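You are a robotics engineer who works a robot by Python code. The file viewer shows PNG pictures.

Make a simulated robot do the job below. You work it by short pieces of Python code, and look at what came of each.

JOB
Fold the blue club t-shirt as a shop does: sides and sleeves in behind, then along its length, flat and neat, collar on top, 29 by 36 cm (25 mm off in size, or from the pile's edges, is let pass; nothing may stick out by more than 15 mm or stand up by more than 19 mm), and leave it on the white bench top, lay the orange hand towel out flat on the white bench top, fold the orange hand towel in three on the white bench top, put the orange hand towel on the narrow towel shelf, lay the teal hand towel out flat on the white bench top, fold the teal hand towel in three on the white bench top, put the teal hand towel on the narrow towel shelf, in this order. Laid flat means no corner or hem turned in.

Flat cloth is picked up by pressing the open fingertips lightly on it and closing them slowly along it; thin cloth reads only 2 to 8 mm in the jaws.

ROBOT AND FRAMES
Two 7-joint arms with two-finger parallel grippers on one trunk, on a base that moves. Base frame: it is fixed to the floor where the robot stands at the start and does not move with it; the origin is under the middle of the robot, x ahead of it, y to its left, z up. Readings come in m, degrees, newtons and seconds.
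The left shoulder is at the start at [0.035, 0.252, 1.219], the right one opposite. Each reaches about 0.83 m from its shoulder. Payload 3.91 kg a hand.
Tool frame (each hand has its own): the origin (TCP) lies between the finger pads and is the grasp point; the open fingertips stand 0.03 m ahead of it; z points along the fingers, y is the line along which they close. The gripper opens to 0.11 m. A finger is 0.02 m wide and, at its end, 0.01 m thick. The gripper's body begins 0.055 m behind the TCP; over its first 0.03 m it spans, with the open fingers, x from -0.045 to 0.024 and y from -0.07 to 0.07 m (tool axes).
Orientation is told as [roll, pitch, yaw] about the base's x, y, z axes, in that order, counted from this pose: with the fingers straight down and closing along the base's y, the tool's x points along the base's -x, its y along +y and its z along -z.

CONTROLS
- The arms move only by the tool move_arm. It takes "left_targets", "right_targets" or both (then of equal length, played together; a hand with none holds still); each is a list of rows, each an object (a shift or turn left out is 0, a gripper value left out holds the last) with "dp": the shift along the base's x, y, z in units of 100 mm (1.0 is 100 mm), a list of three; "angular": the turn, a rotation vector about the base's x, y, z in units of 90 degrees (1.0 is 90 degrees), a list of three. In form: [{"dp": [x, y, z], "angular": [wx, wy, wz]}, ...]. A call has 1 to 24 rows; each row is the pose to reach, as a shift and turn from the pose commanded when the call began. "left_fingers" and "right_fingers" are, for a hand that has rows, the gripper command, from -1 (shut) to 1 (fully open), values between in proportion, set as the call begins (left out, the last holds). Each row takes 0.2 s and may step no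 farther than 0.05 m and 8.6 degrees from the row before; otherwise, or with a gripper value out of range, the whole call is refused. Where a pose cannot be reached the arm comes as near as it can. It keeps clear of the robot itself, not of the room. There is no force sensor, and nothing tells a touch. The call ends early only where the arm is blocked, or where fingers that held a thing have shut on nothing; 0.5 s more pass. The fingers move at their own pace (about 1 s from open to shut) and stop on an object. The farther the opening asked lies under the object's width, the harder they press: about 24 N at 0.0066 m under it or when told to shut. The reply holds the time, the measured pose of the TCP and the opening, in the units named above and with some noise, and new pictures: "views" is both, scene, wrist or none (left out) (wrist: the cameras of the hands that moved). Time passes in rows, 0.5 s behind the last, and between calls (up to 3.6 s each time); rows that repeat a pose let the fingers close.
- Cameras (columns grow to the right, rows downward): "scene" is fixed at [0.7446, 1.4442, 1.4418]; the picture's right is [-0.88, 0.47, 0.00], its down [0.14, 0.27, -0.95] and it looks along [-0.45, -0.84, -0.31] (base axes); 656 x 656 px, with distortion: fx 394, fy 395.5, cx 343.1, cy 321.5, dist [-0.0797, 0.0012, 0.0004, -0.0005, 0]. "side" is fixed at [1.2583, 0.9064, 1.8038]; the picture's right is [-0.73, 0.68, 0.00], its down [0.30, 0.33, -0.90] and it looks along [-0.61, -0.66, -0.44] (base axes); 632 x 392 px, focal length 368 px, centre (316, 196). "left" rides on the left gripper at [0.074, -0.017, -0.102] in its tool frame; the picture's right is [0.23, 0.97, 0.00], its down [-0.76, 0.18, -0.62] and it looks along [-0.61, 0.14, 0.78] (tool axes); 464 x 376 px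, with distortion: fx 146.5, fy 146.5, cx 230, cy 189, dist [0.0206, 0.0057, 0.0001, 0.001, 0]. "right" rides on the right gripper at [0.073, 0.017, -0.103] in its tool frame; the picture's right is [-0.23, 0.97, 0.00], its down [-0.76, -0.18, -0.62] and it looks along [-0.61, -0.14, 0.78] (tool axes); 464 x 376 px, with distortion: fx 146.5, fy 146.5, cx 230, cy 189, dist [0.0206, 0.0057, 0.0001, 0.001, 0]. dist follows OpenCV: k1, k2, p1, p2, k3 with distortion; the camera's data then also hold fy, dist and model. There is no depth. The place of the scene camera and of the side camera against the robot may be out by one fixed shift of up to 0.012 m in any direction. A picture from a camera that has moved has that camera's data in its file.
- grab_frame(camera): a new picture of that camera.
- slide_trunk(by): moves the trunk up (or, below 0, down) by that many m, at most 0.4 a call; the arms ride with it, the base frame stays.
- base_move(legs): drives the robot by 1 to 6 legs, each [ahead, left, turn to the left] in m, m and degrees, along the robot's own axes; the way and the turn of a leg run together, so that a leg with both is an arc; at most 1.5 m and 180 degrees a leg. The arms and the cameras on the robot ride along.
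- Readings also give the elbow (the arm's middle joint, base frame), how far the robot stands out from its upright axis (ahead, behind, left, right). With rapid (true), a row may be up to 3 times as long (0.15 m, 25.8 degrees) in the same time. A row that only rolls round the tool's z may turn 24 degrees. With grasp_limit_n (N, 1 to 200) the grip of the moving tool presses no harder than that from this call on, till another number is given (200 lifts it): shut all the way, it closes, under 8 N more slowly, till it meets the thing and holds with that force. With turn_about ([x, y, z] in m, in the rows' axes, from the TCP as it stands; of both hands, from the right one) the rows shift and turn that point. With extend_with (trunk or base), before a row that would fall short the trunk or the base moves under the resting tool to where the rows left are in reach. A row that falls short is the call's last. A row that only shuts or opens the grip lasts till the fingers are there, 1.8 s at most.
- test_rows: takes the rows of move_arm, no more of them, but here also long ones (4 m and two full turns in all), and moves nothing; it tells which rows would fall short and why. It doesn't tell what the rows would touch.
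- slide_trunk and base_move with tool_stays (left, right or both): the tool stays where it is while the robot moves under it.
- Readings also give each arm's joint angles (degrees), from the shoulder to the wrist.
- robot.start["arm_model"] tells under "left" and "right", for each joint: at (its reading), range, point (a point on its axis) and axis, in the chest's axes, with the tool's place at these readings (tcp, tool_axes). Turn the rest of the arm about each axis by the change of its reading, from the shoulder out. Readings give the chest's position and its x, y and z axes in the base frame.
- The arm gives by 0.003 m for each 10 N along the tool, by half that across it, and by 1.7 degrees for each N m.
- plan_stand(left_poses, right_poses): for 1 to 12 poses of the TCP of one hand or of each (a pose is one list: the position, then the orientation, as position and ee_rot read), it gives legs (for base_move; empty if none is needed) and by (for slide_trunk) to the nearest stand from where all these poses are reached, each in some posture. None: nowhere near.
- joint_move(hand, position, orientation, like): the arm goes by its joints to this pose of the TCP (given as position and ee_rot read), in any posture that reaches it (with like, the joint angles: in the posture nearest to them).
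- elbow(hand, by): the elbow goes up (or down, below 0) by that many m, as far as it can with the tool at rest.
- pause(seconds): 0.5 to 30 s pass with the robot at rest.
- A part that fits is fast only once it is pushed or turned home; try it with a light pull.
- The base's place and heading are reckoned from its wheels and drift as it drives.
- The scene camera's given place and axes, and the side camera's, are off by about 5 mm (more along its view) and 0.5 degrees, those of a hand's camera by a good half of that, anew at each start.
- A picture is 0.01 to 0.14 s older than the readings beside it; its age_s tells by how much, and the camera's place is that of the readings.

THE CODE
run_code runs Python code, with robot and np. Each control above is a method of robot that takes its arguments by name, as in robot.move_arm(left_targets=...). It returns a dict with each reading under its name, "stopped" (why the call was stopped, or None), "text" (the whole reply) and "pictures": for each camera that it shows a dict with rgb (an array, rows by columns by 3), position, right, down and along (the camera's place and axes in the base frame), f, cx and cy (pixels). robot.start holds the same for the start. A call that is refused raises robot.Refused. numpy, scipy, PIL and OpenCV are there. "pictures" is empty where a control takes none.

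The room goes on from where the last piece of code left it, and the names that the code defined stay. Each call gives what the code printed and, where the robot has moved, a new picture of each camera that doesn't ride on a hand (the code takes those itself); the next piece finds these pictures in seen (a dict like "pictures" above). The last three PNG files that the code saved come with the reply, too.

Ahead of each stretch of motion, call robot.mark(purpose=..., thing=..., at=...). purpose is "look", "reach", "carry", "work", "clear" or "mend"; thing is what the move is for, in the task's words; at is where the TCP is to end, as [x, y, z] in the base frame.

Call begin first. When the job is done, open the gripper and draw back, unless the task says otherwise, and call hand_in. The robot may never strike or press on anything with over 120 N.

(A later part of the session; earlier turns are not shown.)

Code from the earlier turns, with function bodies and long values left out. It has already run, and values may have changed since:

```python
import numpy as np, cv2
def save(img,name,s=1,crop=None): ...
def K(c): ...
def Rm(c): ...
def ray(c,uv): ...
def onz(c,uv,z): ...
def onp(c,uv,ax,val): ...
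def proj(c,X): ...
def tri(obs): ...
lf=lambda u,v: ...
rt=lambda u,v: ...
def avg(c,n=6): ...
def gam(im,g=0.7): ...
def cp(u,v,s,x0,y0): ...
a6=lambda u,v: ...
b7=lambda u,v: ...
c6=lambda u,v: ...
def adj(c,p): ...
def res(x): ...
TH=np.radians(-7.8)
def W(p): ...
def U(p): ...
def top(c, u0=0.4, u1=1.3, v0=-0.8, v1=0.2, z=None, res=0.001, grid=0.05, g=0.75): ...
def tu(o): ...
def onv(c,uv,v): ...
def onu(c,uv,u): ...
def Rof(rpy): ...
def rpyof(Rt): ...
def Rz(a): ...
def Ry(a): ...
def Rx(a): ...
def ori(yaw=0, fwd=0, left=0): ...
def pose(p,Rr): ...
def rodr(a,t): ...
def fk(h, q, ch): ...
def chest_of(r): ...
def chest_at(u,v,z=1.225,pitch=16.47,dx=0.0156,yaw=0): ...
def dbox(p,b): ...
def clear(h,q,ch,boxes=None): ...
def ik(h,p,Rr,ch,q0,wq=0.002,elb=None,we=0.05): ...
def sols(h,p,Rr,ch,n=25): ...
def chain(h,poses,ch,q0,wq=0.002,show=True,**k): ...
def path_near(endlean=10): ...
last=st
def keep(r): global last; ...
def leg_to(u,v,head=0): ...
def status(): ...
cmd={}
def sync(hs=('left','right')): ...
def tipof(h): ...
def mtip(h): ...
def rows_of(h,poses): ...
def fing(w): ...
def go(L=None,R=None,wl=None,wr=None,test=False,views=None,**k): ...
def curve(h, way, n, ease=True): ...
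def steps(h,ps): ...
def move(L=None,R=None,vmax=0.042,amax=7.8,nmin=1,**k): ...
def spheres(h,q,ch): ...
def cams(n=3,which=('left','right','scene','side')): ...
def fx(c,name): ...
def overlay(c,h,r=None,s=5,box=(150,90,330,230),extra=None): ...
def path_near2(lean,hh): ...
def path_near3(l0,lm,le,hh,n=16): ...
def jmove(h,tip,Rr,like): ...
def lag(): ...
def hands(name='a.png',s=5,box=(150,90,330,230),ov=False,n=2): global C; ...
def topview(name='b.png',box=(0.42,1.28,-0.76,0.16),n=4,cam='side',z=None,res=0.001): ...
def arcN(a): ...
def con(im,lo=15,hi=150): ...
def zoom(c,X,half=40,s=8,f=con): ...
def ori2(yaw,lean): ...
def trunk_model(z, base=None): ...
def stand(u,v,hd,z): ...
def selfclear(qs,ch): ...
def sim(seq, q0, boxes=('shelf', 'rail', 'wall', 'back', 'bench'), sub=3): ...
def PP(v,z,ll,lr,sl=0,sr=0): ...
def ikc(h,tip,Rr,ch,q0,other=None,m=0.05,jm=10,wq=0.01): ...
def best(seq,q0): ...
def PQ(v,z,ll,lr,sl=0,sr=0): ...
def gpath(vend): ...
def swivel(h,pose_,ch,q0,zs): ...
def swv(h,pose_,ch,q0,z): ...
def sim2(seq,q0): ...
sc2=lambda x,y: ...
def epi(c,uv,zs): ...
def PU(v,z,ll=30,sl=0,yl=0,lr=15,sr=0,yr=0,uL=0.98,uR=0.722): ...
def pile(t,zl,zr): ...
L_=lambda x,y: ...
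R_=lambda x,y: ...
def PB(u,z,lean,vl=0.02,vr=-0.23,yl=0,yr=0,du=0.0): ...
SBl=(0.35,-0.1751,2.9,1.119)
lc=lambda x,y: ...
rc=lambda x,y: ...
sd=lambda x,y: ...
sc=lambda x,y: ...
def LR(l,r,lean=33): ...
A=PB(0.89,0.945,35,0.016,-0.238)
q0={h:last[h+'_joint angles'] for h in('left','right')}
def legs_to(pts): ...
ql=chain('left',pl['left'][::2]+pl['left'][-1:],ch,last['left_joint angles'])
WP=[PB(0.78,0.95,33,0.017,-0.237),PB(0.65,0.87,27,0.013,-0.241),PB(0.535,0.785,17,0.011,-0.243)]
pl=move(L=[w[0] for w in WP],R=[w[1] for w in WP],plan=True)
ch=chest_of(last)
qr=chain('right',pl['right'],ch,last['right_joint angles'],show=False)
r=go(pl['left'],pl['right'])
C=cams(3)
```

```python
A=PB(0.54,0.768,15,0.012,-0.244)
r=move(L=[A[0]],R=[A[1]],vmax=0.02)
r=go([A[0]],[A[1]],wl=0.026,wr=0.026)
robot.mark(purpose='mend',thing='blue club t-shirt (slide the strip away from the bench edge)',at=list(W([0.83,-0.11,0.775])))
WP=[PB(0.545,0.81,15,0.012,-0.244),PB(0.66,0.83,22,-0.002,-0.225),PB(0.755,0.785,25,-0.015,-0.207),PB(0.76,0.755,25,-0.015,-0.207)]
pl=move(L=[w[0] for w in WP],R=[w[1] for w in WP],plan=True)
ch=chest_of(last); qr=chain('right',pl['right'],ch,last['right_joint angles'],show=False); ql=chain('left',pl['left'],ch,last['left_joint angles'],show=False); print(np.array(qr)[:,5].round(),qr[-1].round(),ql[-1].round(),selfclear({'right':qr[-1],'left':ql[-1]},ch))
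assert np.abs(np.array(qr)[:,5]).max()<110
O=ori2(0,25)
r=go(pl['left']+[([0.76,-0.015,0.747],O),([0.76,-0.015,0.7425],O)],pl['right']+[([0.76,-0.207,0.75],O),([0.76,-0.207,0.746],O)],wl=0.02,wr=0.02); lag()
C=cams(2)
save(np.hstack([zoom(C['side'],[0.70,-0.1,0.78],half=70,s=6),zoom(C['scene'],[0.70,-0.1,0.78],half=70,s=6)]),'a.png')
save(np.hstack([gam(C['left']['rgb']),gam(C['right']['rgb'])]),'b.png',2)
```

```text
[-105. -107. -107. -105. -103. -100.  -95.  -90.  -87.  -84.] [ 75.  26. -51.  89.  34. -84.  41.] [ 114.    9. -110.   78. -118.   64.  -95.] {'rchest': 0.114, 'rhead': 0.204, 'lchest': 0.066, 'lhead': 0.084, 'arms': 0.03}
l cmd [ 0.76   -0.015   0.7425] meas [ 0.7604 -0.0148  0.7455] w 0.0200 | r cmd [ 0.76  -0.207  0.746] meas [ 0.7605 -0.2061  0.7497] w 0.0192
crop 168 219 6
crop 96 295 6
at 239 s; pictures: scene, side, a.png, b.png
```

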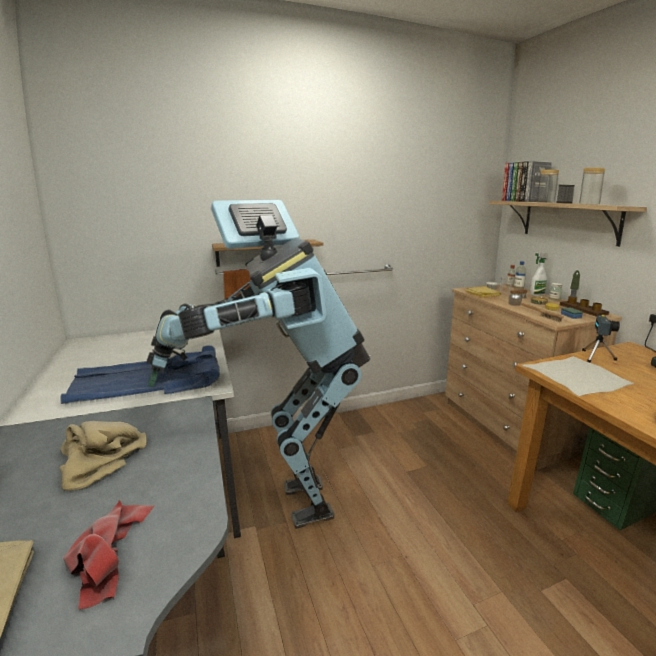

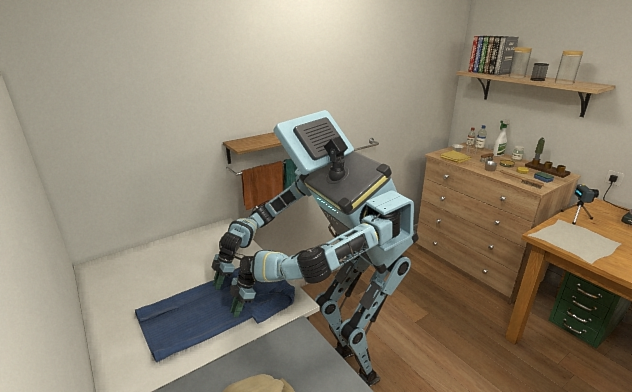

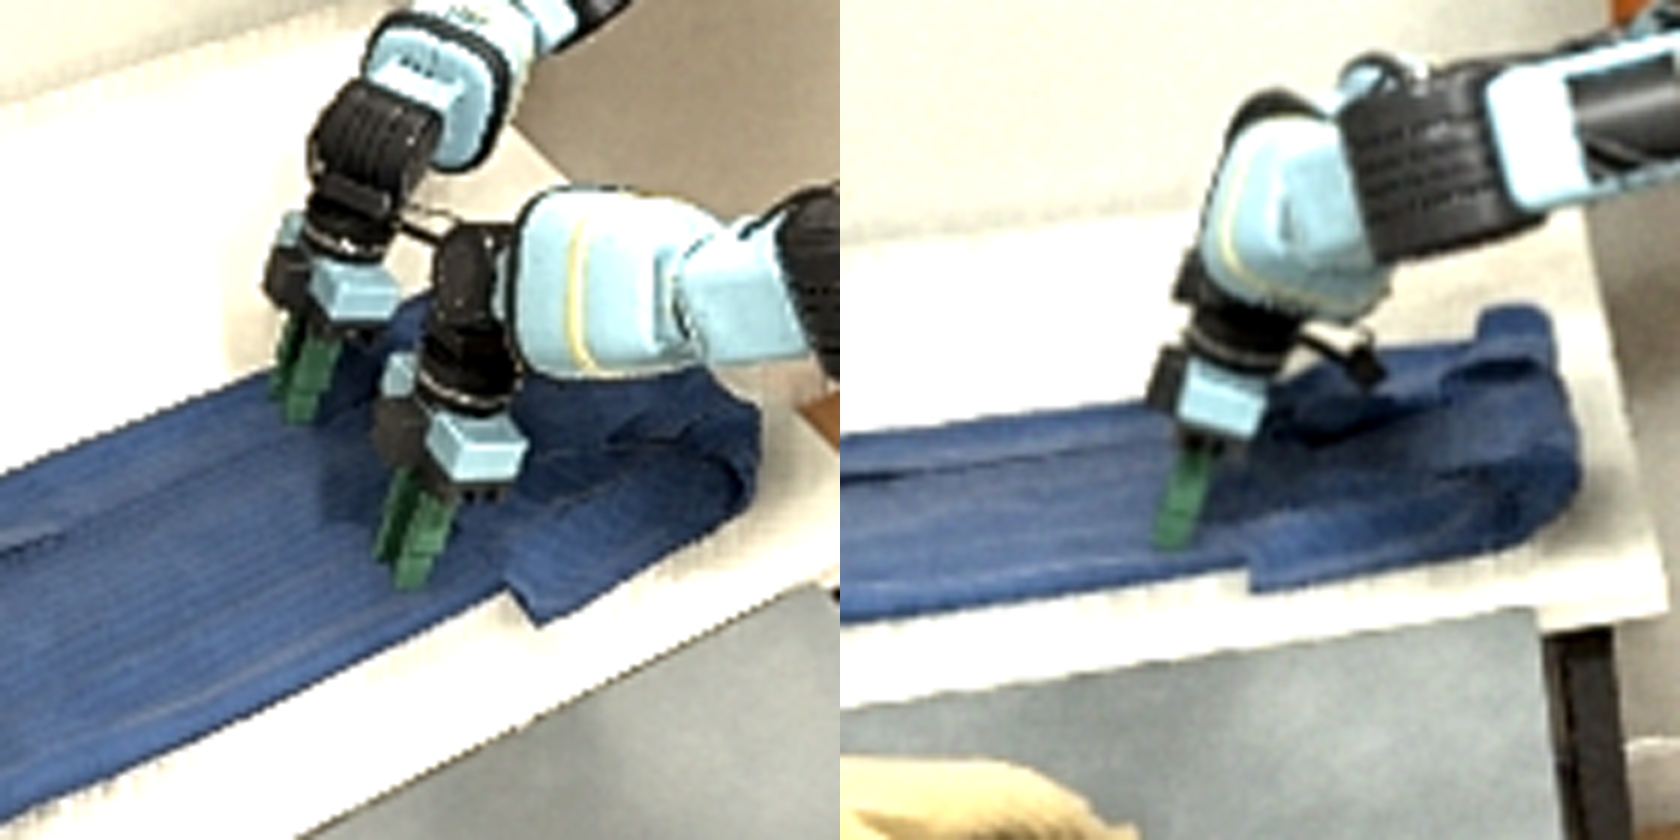

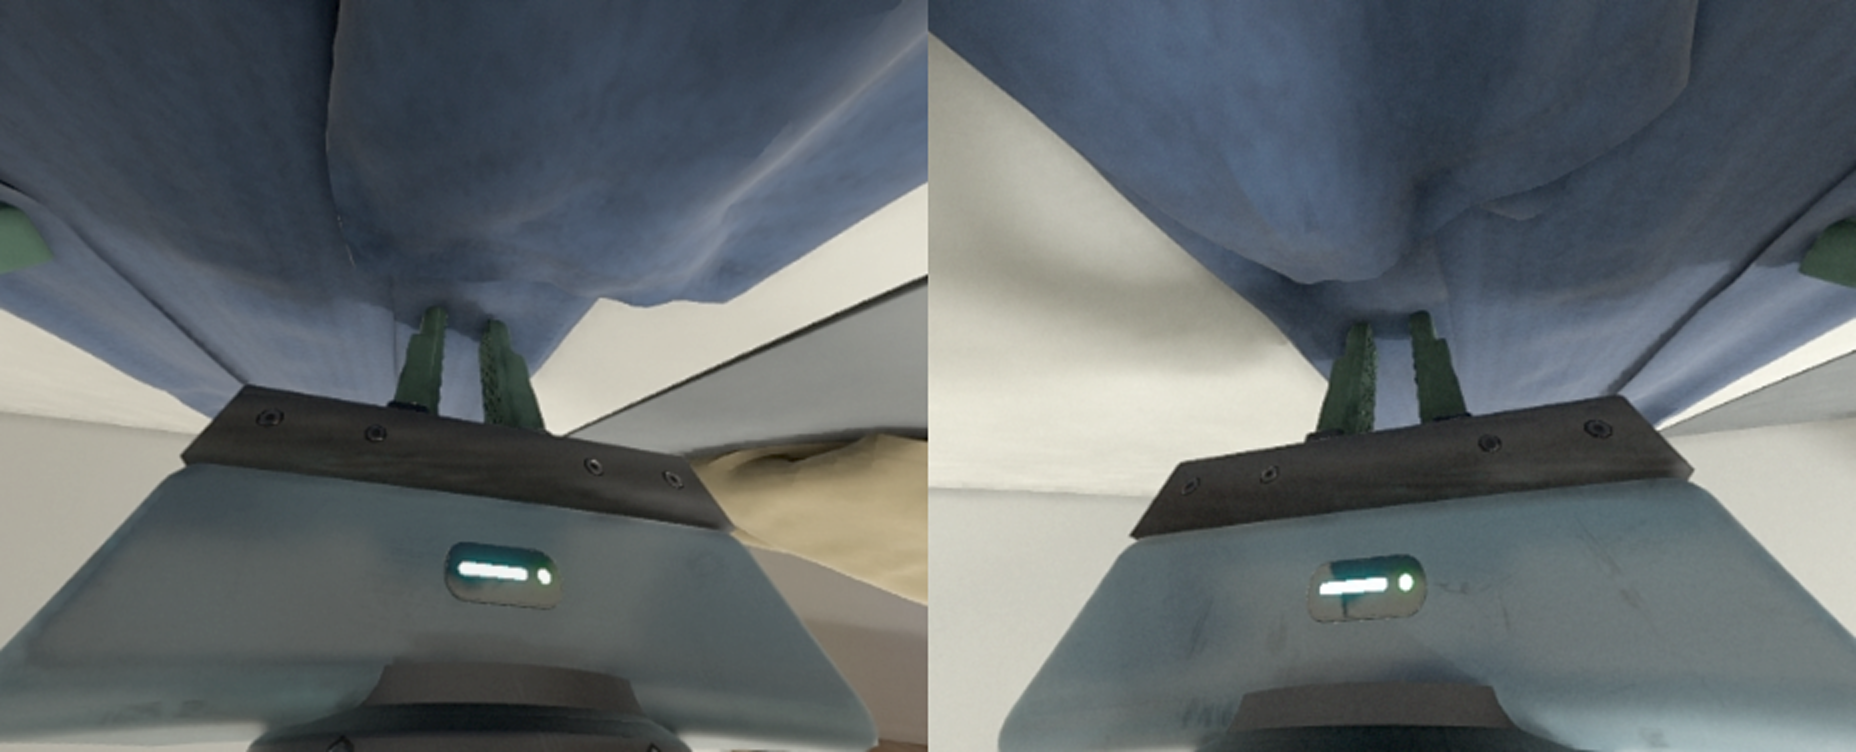

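```python
us=[0.765,0.78,0.80,0.82,0.837,0.845]
r=go([([u,-0.015,0.7438],O) for u in us],[([u,-0.207,0.7478],O) for u in us]); lag()
WP=[PB(0.84,0.785,25,-0.015,-0.207),PB(0.77,0.86,20,-0.01,-0.212),PB(0.70,0.875,12,-0.005,-0.218)]
pl=move(L=[w[0] for w in WP],R=[w[1] for w in WP],plan=True)
ch=chest_of(last); qr=chain('right',pl['right'],ch,last['right_joint angles'],show=False); print(np.array(qr)[:,5].round())
if np.abs(np.array(qr)[:,5]).max()>108:
    WP[-1]=PB(0.70,0.865,20,-0.005,-0.218); pl=move(L=[w[0] for w in WP],R=[w[1] for w in WP],plan=True)
    qr=chain('right',pl['right'],ch,last['right_joint angles'],show=False); print(np.array(qr)[:,5].round())
r=go(pl['left'],pl['right']); status()
C=cams(4)
save(np.hstack([zoom(C['side'],[0.68,-0.1,0.76],half=52,s=8),zoom(C['scene'],[0.68,-0.1,0.76],half=52,s=8)]),'a.png')
save(np.hstack([gam(C['left']['rgb'],0.6),gam(C['right']['rgb'],0.6)]),'b.png',2)
save(top(C['side'],0.42,1.25,-0.40,0.16,z=0.748,res=0.0007),'c.png')
```

```text
l cmd [ 0.845  -0.015   0.7438] meas [ 0.8444 -0.0147  0.7464] w 0.0200 | r cmd [ 0.845  -0.207   0.7478] meas [ 0.8442 -0.2062  0.75  ] w 0.0196
[ -77.  -81.  -89.  -96. -102. -107. -111.]
[ -77.  -81.  -89.  -96. -100. -103. -105.]
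t 242.8 base [ 0.1407 -0.0018] -3.6 chest [ 0.1944 -0.0022  1.1197] pitch 29.0
left tip [ 0.6999 -0.0044  0.8657] rpy [ -0.2 -20.1  -0. ] w 0.02 [ 125.   16. -104.   97. -106.   76.  -92.] elb [0.56 0.29 1.14] ('shelf', 0.517)
right tip [ 0.6997 -0.2185  0.867 ] rpy [ -0.2 -20.1  -0. ] w 0.0196 [  81.   30.  -45.  106.   45. -105.   46.] elb [ 0.43 -0.42  0.94] ('rail', 0.118)
crop 190 238 8
crop 120 317 8
at 243 s; pictures: scene, side, a.png, b.png, c.png
```

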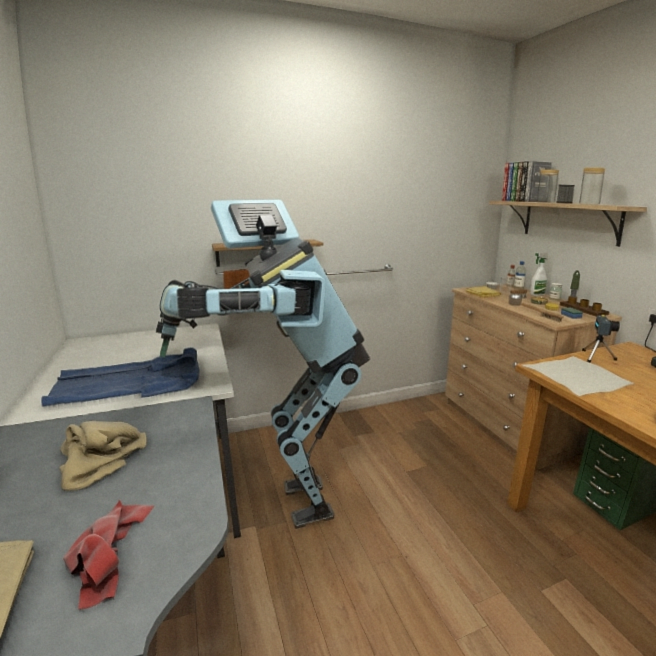

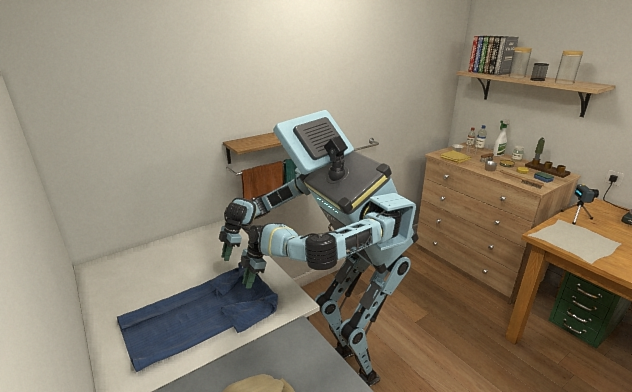

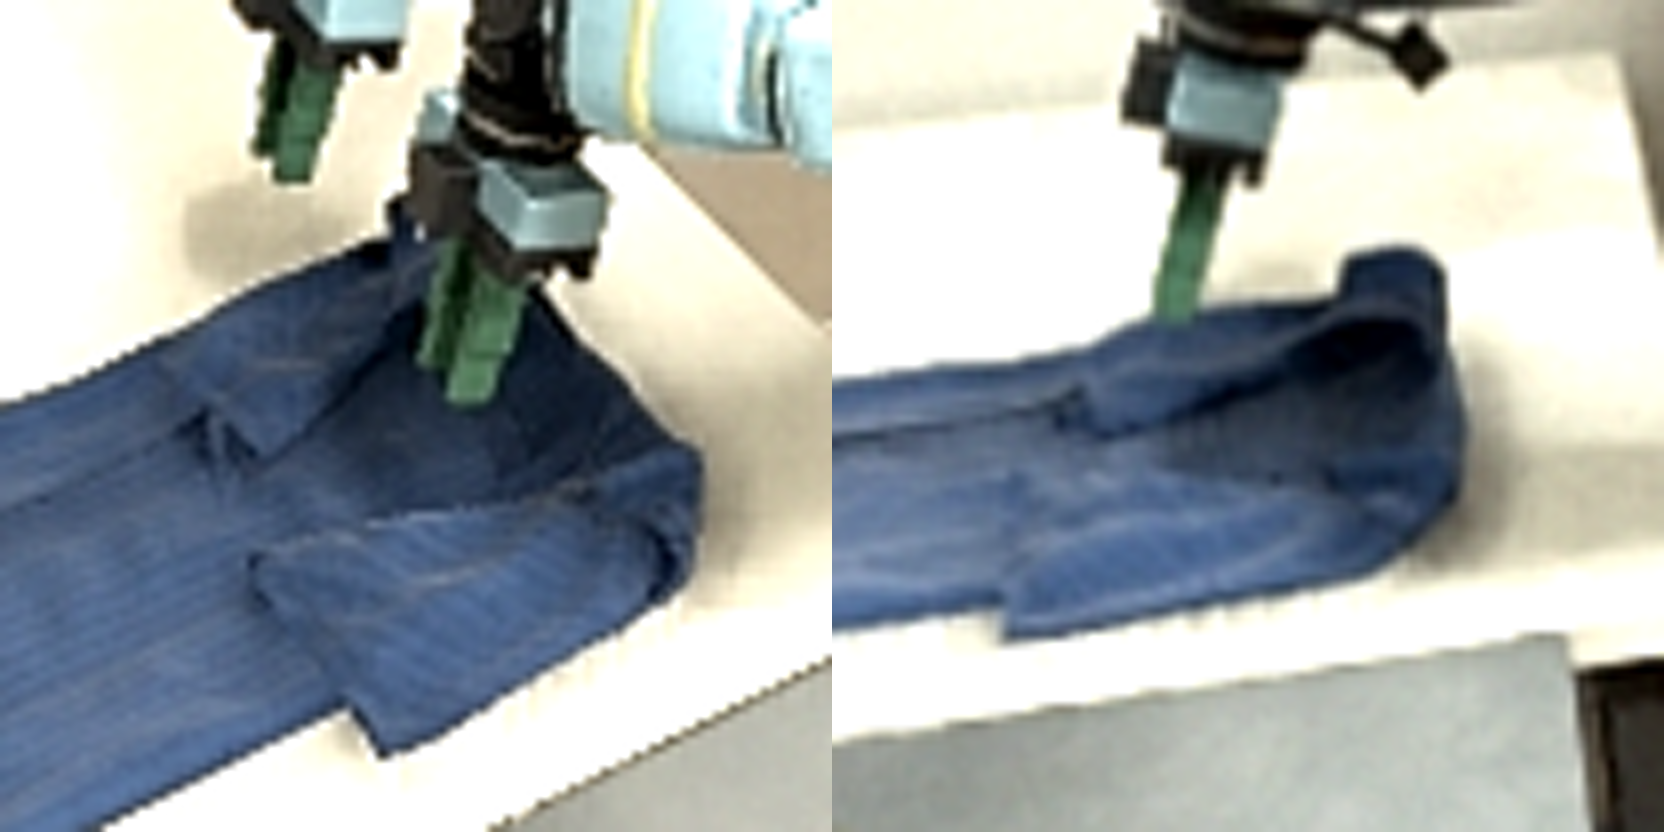

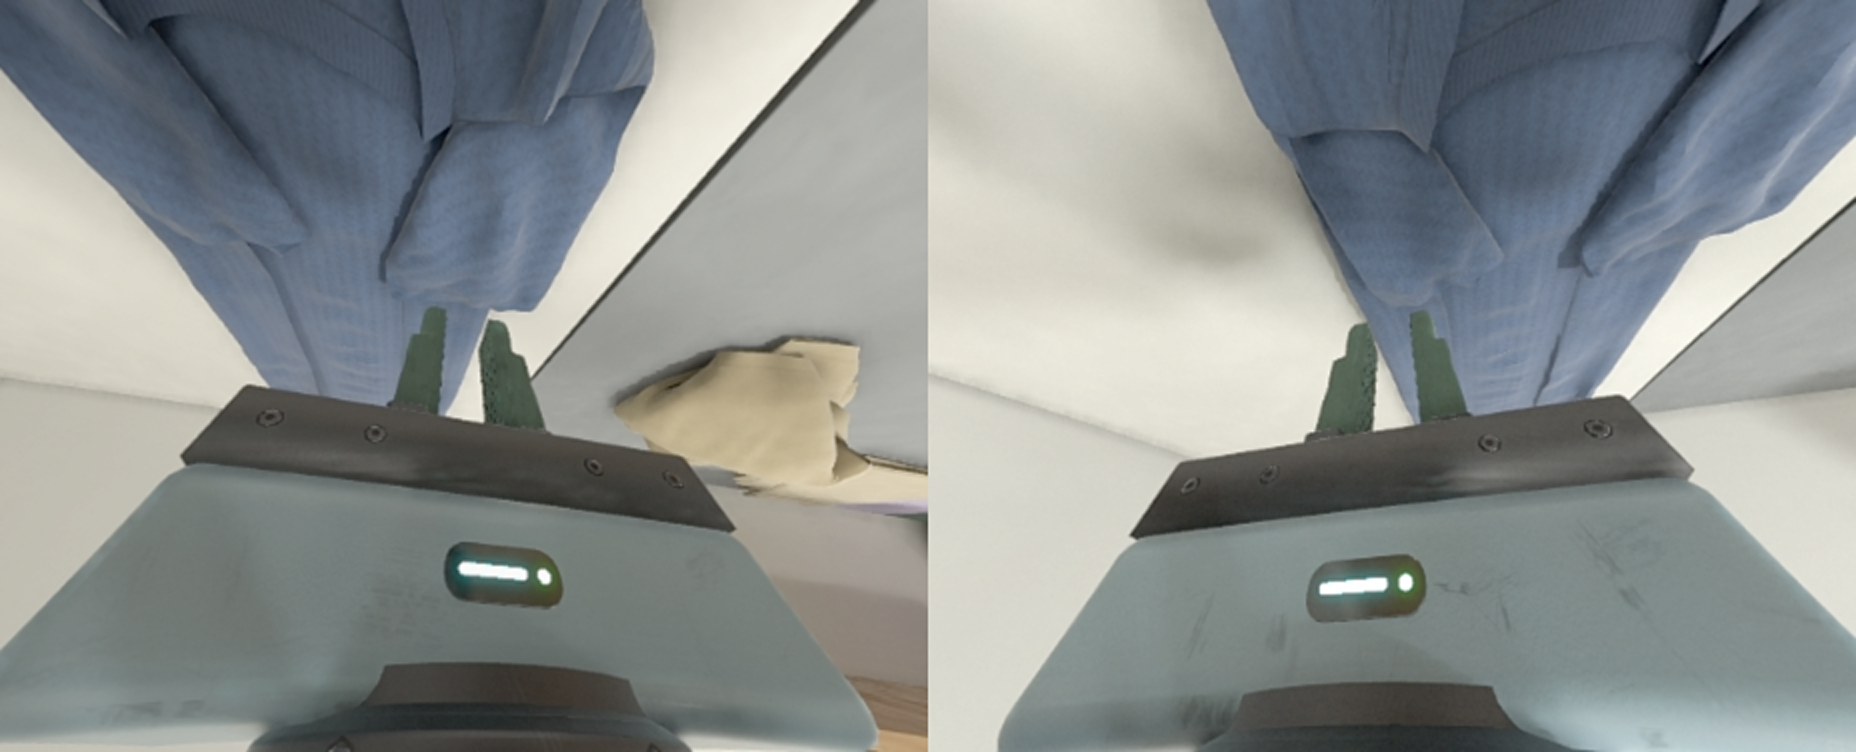

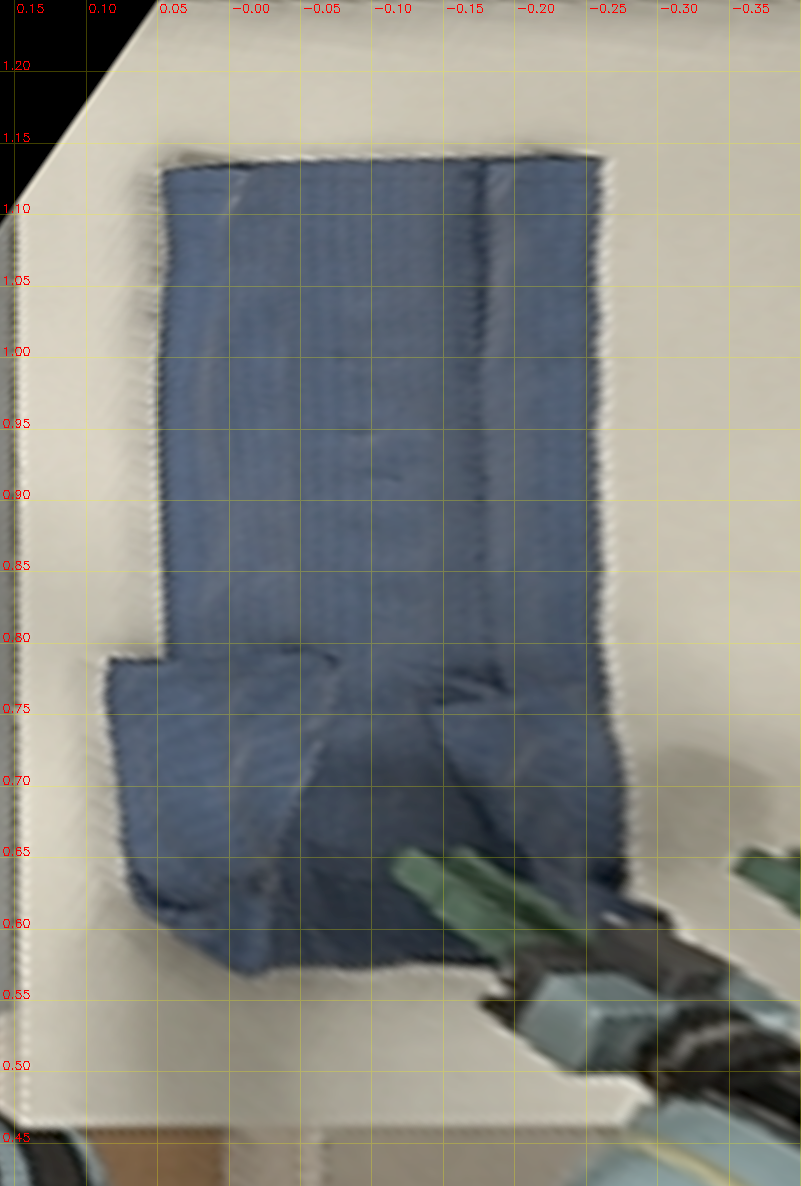

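```python
L_=lambda x,y:(C['left'],lf(x,y)); R_=lambda x,y:(C['right'],rt(x,y))
sd=lambda x,y:(C['side'],cp(x,y,8,190,238)); sc=lambda x,y:(C['scene'],cp(x-832,y,8,120,317))
for n,o in dict(tipL=[L_(426,140),R_(1702,62)],tipR=[L_(135,36),R_(1427,149)],shL=[L_(545,122),sd(610,495)],shR=[R_(1272,133),sd(392,205)],slvR=[L_(303,243),R_(1503,260)],slvR2=[R_(1503,260),sd(262,458)],slvLin=[L_(386,278),R_(1592,273)],slvLout=[L_(533,310),sd(385,757)],slvLout2=[sc(1003,640),sd(385,757)]).items(): print(n,*tu(o))
save(np.hstack([top(C['left'],0.55,0.85,-0.3,0.13,z=0.755,res=0.0005),top(C['right'],0.55,0.85,-0.3,0.13,z=0.755,res=0.0005)]),'a.png')
```

```text
tipL [ 0.6702 -0.0417  0.7547] [0.0033, 0.0033]
tipR [ 0.6655 -0.1828  0.7608] [0.0027, 0.0027]
shL [0.6351 0.0186 0.7782] [0.0011, 0.0011]
shR [ 0.6301 -0.2547  0.7881] [0.0031, 0.0031]
slvR [ 0.7585 -0.1303  0.7609] [0.0018, 0.0018]
slvR2 [ 0.7606 -0.1289  0.7595] [0.0013, 0.0013]
slvLin [ 0.7725 -0.0636  0.7734] [0.0089, 0.0089]
slvLout [0.7857 0.0808 0.7444] [0.0008, 0.0008]
slvLout2 [0.7867 0.0813 0.7458] [0.0001, 0.0001]
at 243 s; pictures: a.png
```

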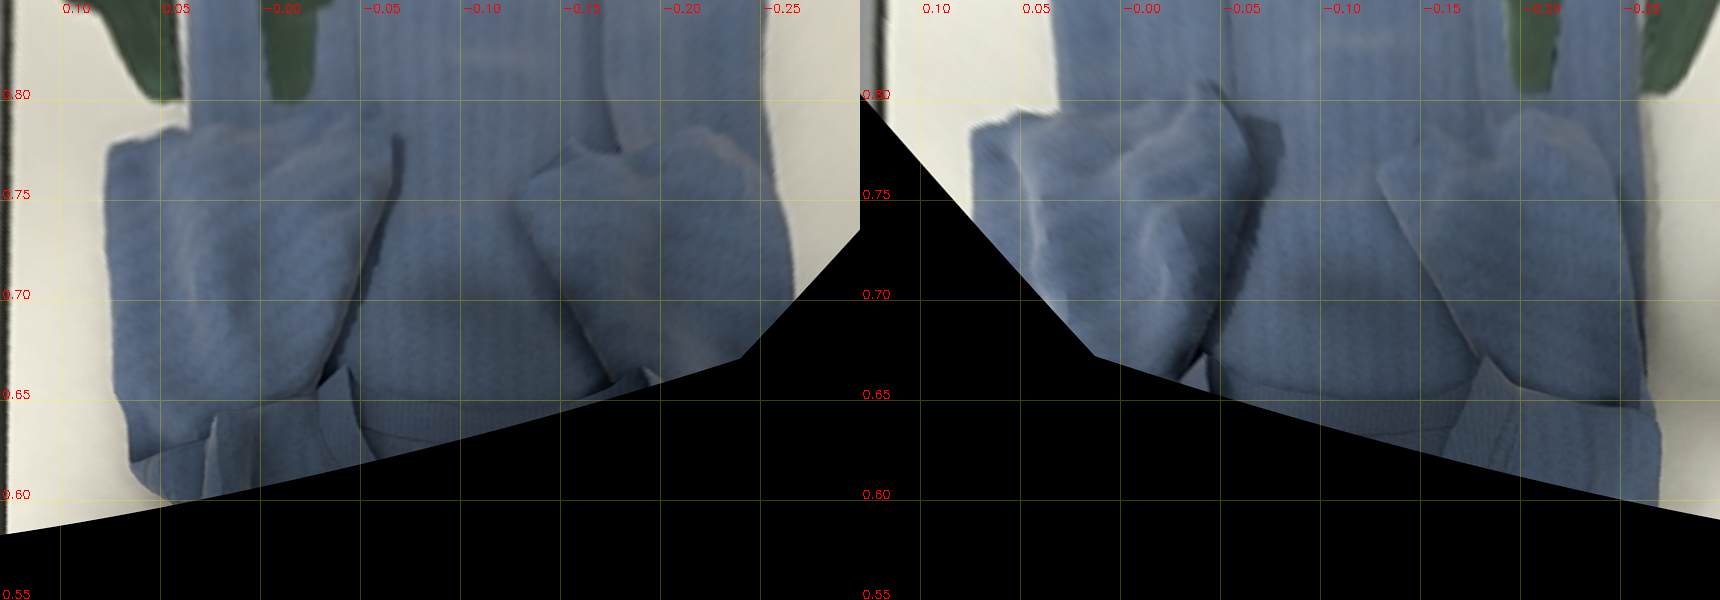

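```python
q0={h:last[h+'_joint angles'] for h in('left','right')}
L0=(mtip('left'),cmd['left'][1]); R0_=(mtip('right'),cmd['right'][1])
SN=(0.1407,-0.0018,-3.6,1.119)
for S in [SN,(0.1407,-0.0018,-3.6,1.22)]:
    q=sim2([(SN,L0,R0_),(S,L0,R0_),(S,*PB(0.675,0.772,15,-0.012,-0.215)),(S,*PB(0.57,0.765,8,-0.012,-0.215)),(S,*PB(0.475,0.755,0,-0.012,-0.215))],q0); print()
```

```text
(0.141, -0.002, -3.6, 1.119) [ 0.7   -0.004  0.866] {}
       l [ 124   16 -104   96 -106   75  -93] e0.000 [0.55 0.29 1.14] r [  80   30  -45  105   45 -105   46] e0.000 [ 0.43 -0.42  0.94]
(0.141, -0.002, -3.6, 1.119) [ 0.7   -0.004  0.866] {}
       l [ 124   16 -104   96 -106   75  -93] e0.000 [0.55 0.29 1.14] r [  80   30  -45  105   45 -105   46] e0.000 [ 0.43 -0.42  0.94]
(0.141, -0.002, -3.6, 1.119) [ 0.675 -0.012  0.772] {}
       l [ 116   13 -108   92 -109   70  -91] e0.000 [0.55 0.27 1.08] r [ 72  30 -49 103  42 -98  46] e0.000 [ 0.4  -0.42  0.91]
(0.141, -0.002, -3.6, 1.119) [ 0.57  -0.012  0.765] {}
       l [ 114   15 -108  107 -108   74  -79] e0.000 [0.55 0.28 1.08] r [  64   36  -48  120   47 -106   55] e0.000 [ 0.36 -0.45  0.89]
(0.141, -0.002, -3.6, 1.119) [ 0.475 -0.012  0.755] {}
       l [ 111   13 -108  117 -106   76  -69] e0.000 [0.55 0.27 1.06] r [  56   40  -48  132   52 -111   63] e0.000 [ 0.32 -0.46  0.88]

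(0.141, -0.002, -3.6, 1.119) [ 0.7   -0.004  0.866] {}
       l [ 124   16 -104   96 -106   75  -93] e0.000 [0.55 0.29 1.14] r [  80   30  -45  105   45 -105   46] e0.000 [ 0.43 -0.42  0.94]
(0.141, -0.002, -3.6, 1.22) [ 0.7   -0.004  0.866] {}
       l [ 105   11 -112   83 -111   64  -95] e0.000 [0.53 0.26 1.19] r [ 65  29 -52  93  40 -88  42] e0.000 [ 0.39 -0.41  1.02]
(0.141, -0.002, -3.6, 1.22) [ 0.675 -0.012  0.772] {}
       l [  95    7 -115   74 -112   59  -97] e0.000 [0.52 0.24 1.13] r [ 59  27 -56  85  38 -81  41] e0.000 [ 0.37 -0.4   0.99]
(0.141, -0.002, -3.6, 1.22) [ 0.57  -0.012  0.765] {}
       l [  95   10 -116   91 -113   63  -85] e0.000 [0.52 0.26 1.13] r [ 51  35 -56 103  40 -89  49] e0.000 [ 0.32 -0.43  0.98]
(0.141, -0.002, -3.6, 1.22) [ 0.475 -0.012  0.755] {}
       l [  92   10 -117  102 -113   65  -77] e0.000 [0.51 0.26 1.11] r [ 43  40 -57 115  43 -94  55] e0.000 [ 0.28 -0.46  0.98]
at 243 s; pictures: none, as the robot has not moved
```

```python
robot.mark(purpose='mend',thing='blue club t-shirt (lay the collar end out)',at=list(W([0.49,-0.115,0.785])))
WP=[PB(0.685,0.80,17,-0.012,-0.215),PB(0.665,0.772,15,-0.012,-0.215),PB(0.62,0.769,13,-0.012,-0.215),PB(0.56,0.763,11,-0.012,-0.215),PB(0.485,0.754,9,-0.012,-0.215)]
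pl=move(L=[w[0] for w in WP],R=[w[1] for w in WP],plan=True,vmax=0.028)
ch=chest_of(last); qr=np.array(chain('right',pl['right'],ch,last['right_joint angles'],show=False)); print(qr[:,5].round(),qr[-1].round(),clear('right',qr[-1],ch))
assert np.abs(qr[:,5]).max()<109.5 and qr[-1,3]<141
r=go(pl['left'],pl['right'],wl=0.025,wr=0.025); lag()
WP=[PB(0.495,0.785,12,-0.012,-0.215),PB(0.58,0.84,22,-0.005,-0.218),PB(0.66,0.86,24,0.0,-0.218)]
pl=move(L=[w[0] for w in WP],R=[w[1] for w in WP],plan=True)
qr=np.array(chain('right',pl['right'],ch,last['right_joint angles'],show=False)); print(qr[:,5].round())
C=cams(2,('side','scene'))
save(np.hstack([zoom(C['side'],[0.62,-0.1,0.76],half=52,s=8),zoom(C['scene'],[0.62,-0.1,0.76],half=52,s=8)]),'a.png')
C=cams(2,('left','right')); save(np.hstack([gam(C['left']['rgb'],0.6),gam(C['right']['rgb'],0.6)]),'b.png',2)
```

```text
[-103. -102. -101.  -99.  -99. -101. -102. -103. -105. -105. -106. -106. -106.] [  54.   43.  -49.  137.   42. -106.   63.] {'shelf': 0.195, 'rail': 0.064, 'wall': 0.204, 'back': 0.736, 'bench': 0.089}
l cmd [ 0.485 -0.012  0.754] meas [ 0.4856 -0.0115  0.7535] w 0.0248 | r cmd [ 0.485 -0.215  0.756] meas [ 0.4848 -0.2149  0.7558] w 0.0244
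[-106. -108. -108. -106. -105. -104. -102.]
crop 203 233 8
crop 135 315 8
at 246 s; pictures: scene, side, a.png, b.png
```

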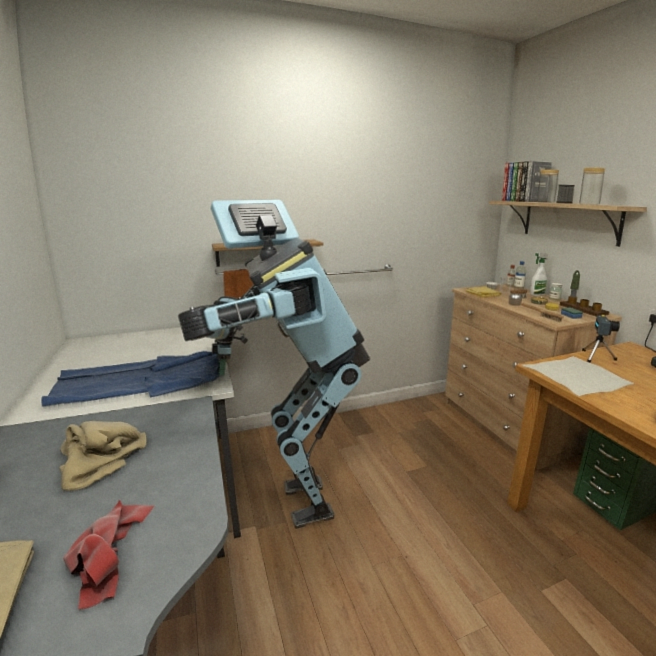

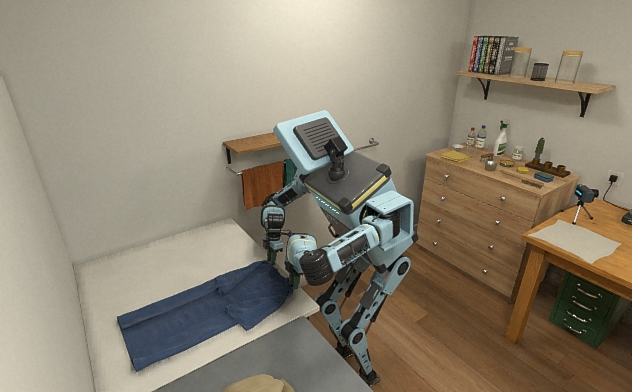

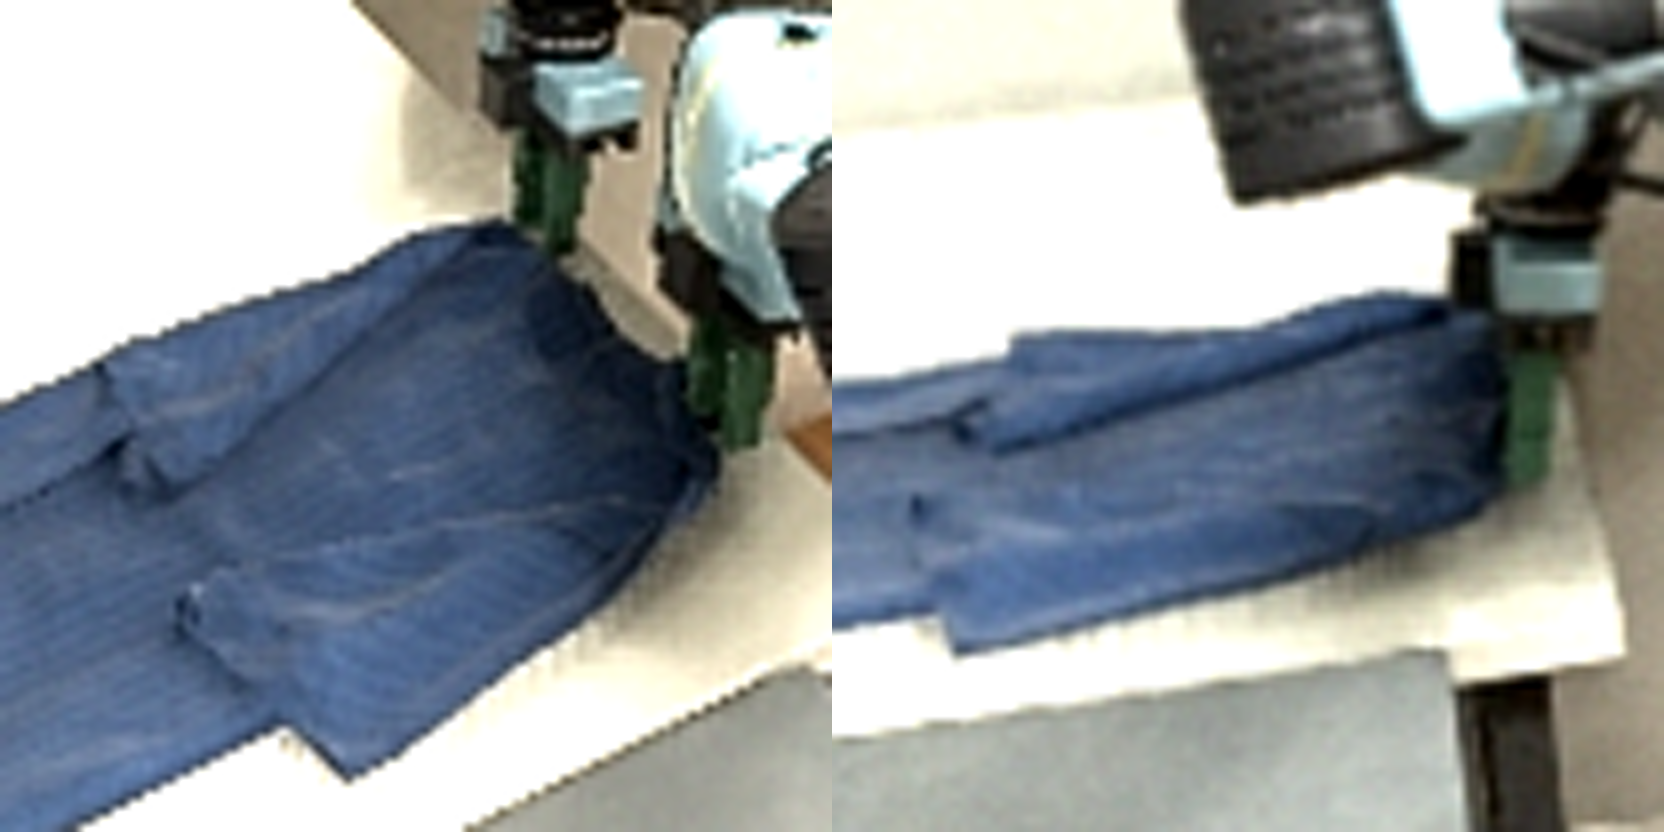

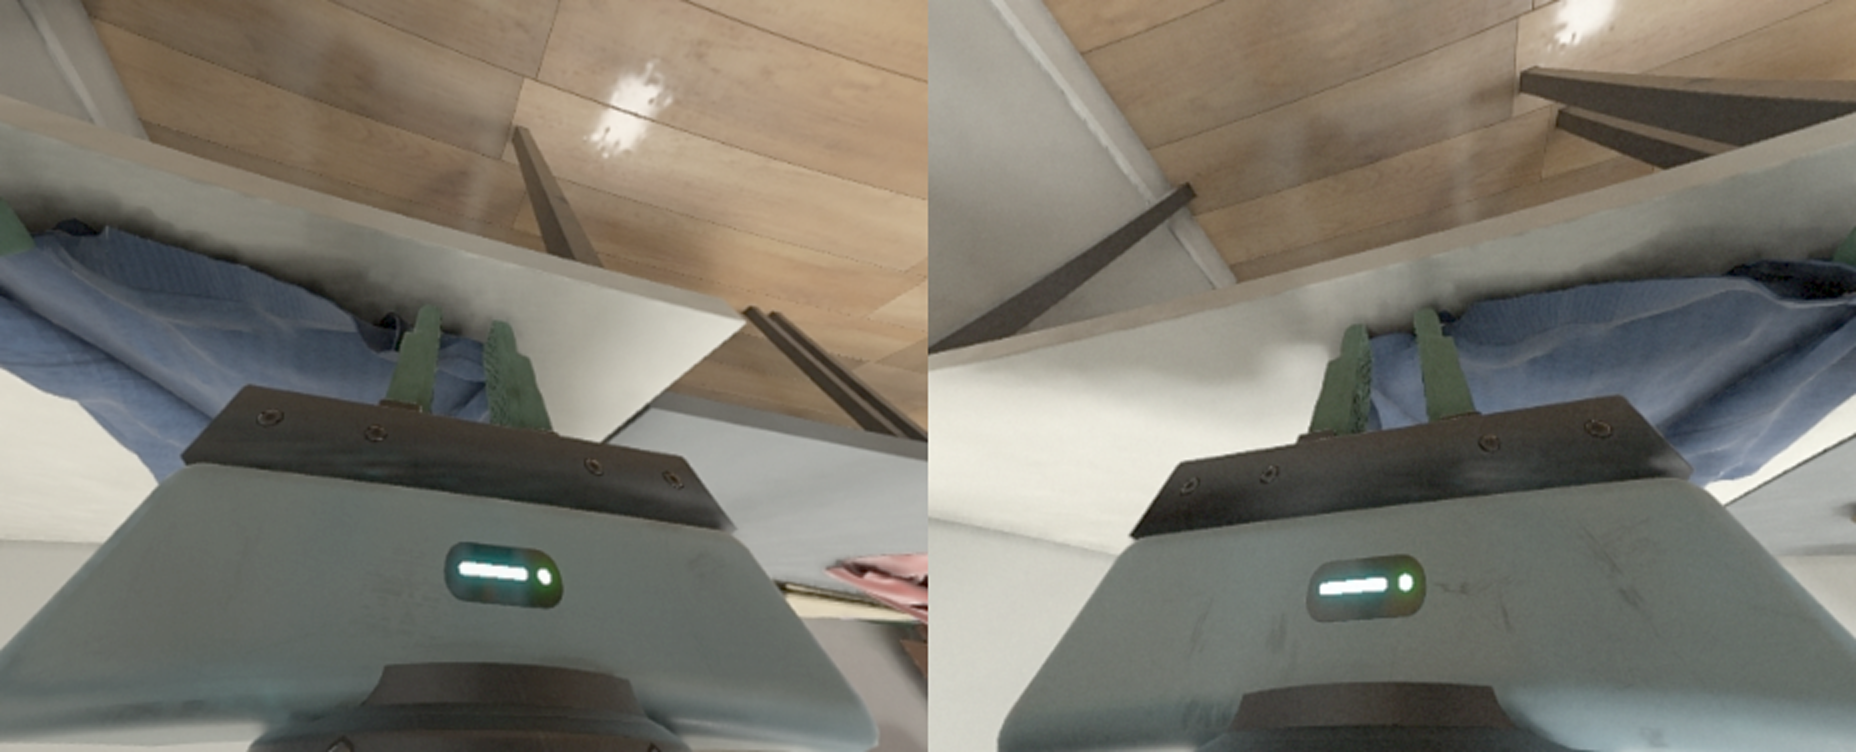

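```python
robot.mark(purpose='reach',thing='blue club t-shirt (sleeve corners)',at=list(W([0.70,-0.1,0.85])))
WP=[PB(0.49,0.785,13,-0.012,-0.215),PB(0.54,0.835,22,-0.005,-0.218),PB(0.60,0.855,24,0.0,-0.218)]
pl=move(L=[w[0] for w in WP],R=[w[1] for w in WP],plan=True)
qr=np.array(chain('right',pl['right'],ch,last['right_joint angles'],show=False)); print(qr[:,5].round(),qr[:,3].round())
assert np.abs(qr[:,5]).max()<110 and qr[:,3].max()<141.5
r=go(pl['left'],pl['right']); status()
C=cams(4)
save(np.hstack([zoom(C['side'],[0.64,-0.1,0.76],half=52,s=8),zoom(C['scene'],[0.64,-0.1,0.76],half=52,s=8)]),'a.png')
save(np.hstack([gam(C['left']['rgb'],0.6),gam(C['right']['rgb'],0.6)]),'b.png',2)
save(np.hstack([top(C['left'],0.44,0.85,-0.3,0.13,z=0.75,res=0.0005),top(C['right'],0.44,0.85,-0.3,0.13,z=0.75,res=0.0005)]),'c.png')
```

```text
[-106.  -93.  -93.  -92.  -91.] [141. 142. 141. 136. 131.]
Traceback (most recent call last):
  File "code132", line 5, in <module>
    assert np.abs(qr[:,5]).max()<110 and qr[:,3].max()<141.5
           ^^^^^^^^^^^^^^^^^^^^^^^^^^^^^^^^^^^^^^^^^^^^^^^^^
AssertionError
at 246 s; pictures: none, as the robot has not moved
```

```python
WP=[PB(0.50,0.778,12,-0.012,-0.215),PB(0.56,0.815,18,-0.005,-0.218),PB(0.615,0.845,22,0.0,-0.218)]
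pl=move(L=[w[0] for w in WP],R=[w[1] for w in WP],plan=True)
qr=np.array(chain('right',pl['right'],ch,last['right_joint angles'],show=False)); print(qr[:,5].round(),qr[:,3].round())
assert np.abs(qr[:,5]).max()<110 and qr[:,3].max()<140.5
r=go(pl['left'],pl['right']); status()
C=cams(4)
save(np.hstack([zoom(C['side'],[0.64,-0.1,0.76],half=52,s=8),zoom(C['scene'],[0.64,-0.1,0.76],half=52,s=8)]),'a.png')
save(np.hstack([gam(C['left']['rgb'],0.6),gam(C['right']['rgb'],0.6)]),'b.png',2)
save(np.hstack([top(C['left'],0.44,0.85,-0.3,0.13,z=0.75,res=0.0005),top(C['right'],0.44,0.85,-0.3,0.13,z=0.75,res=0.0005)]),'c.png')
```

```text
[-106. -106. -106. -105. -105.] [138. 137. 133. 129. 126.]
t 247.4 base [ 0.1407 -0.0018] -3.6 chest [ 0.1946 -0.0023  1.1193] pitch 29.1
left tip [0.6147 0.0003 0.8452] rpy [ -0.3 -21.8  -0. ] w 0.0248 [ 124.   17. -105.  115. -114.   80.  -75.] elb [0.56 0.3  1.13] ('shelf', 0.507)
right tip [ 0.6151 -0.2175  0.8474] rpy [ -0.1 -21.9  -0.2] w 0.0244 [  76.   40.  -51.  126.   47. -104.   59.] elb [ 0.39 -0.47  0.94] ('rail', 0.072)
crop 199 235 8
crop 130 316 8
at 248 s; pictures: scene, side, a.png, b.png, c.png
```

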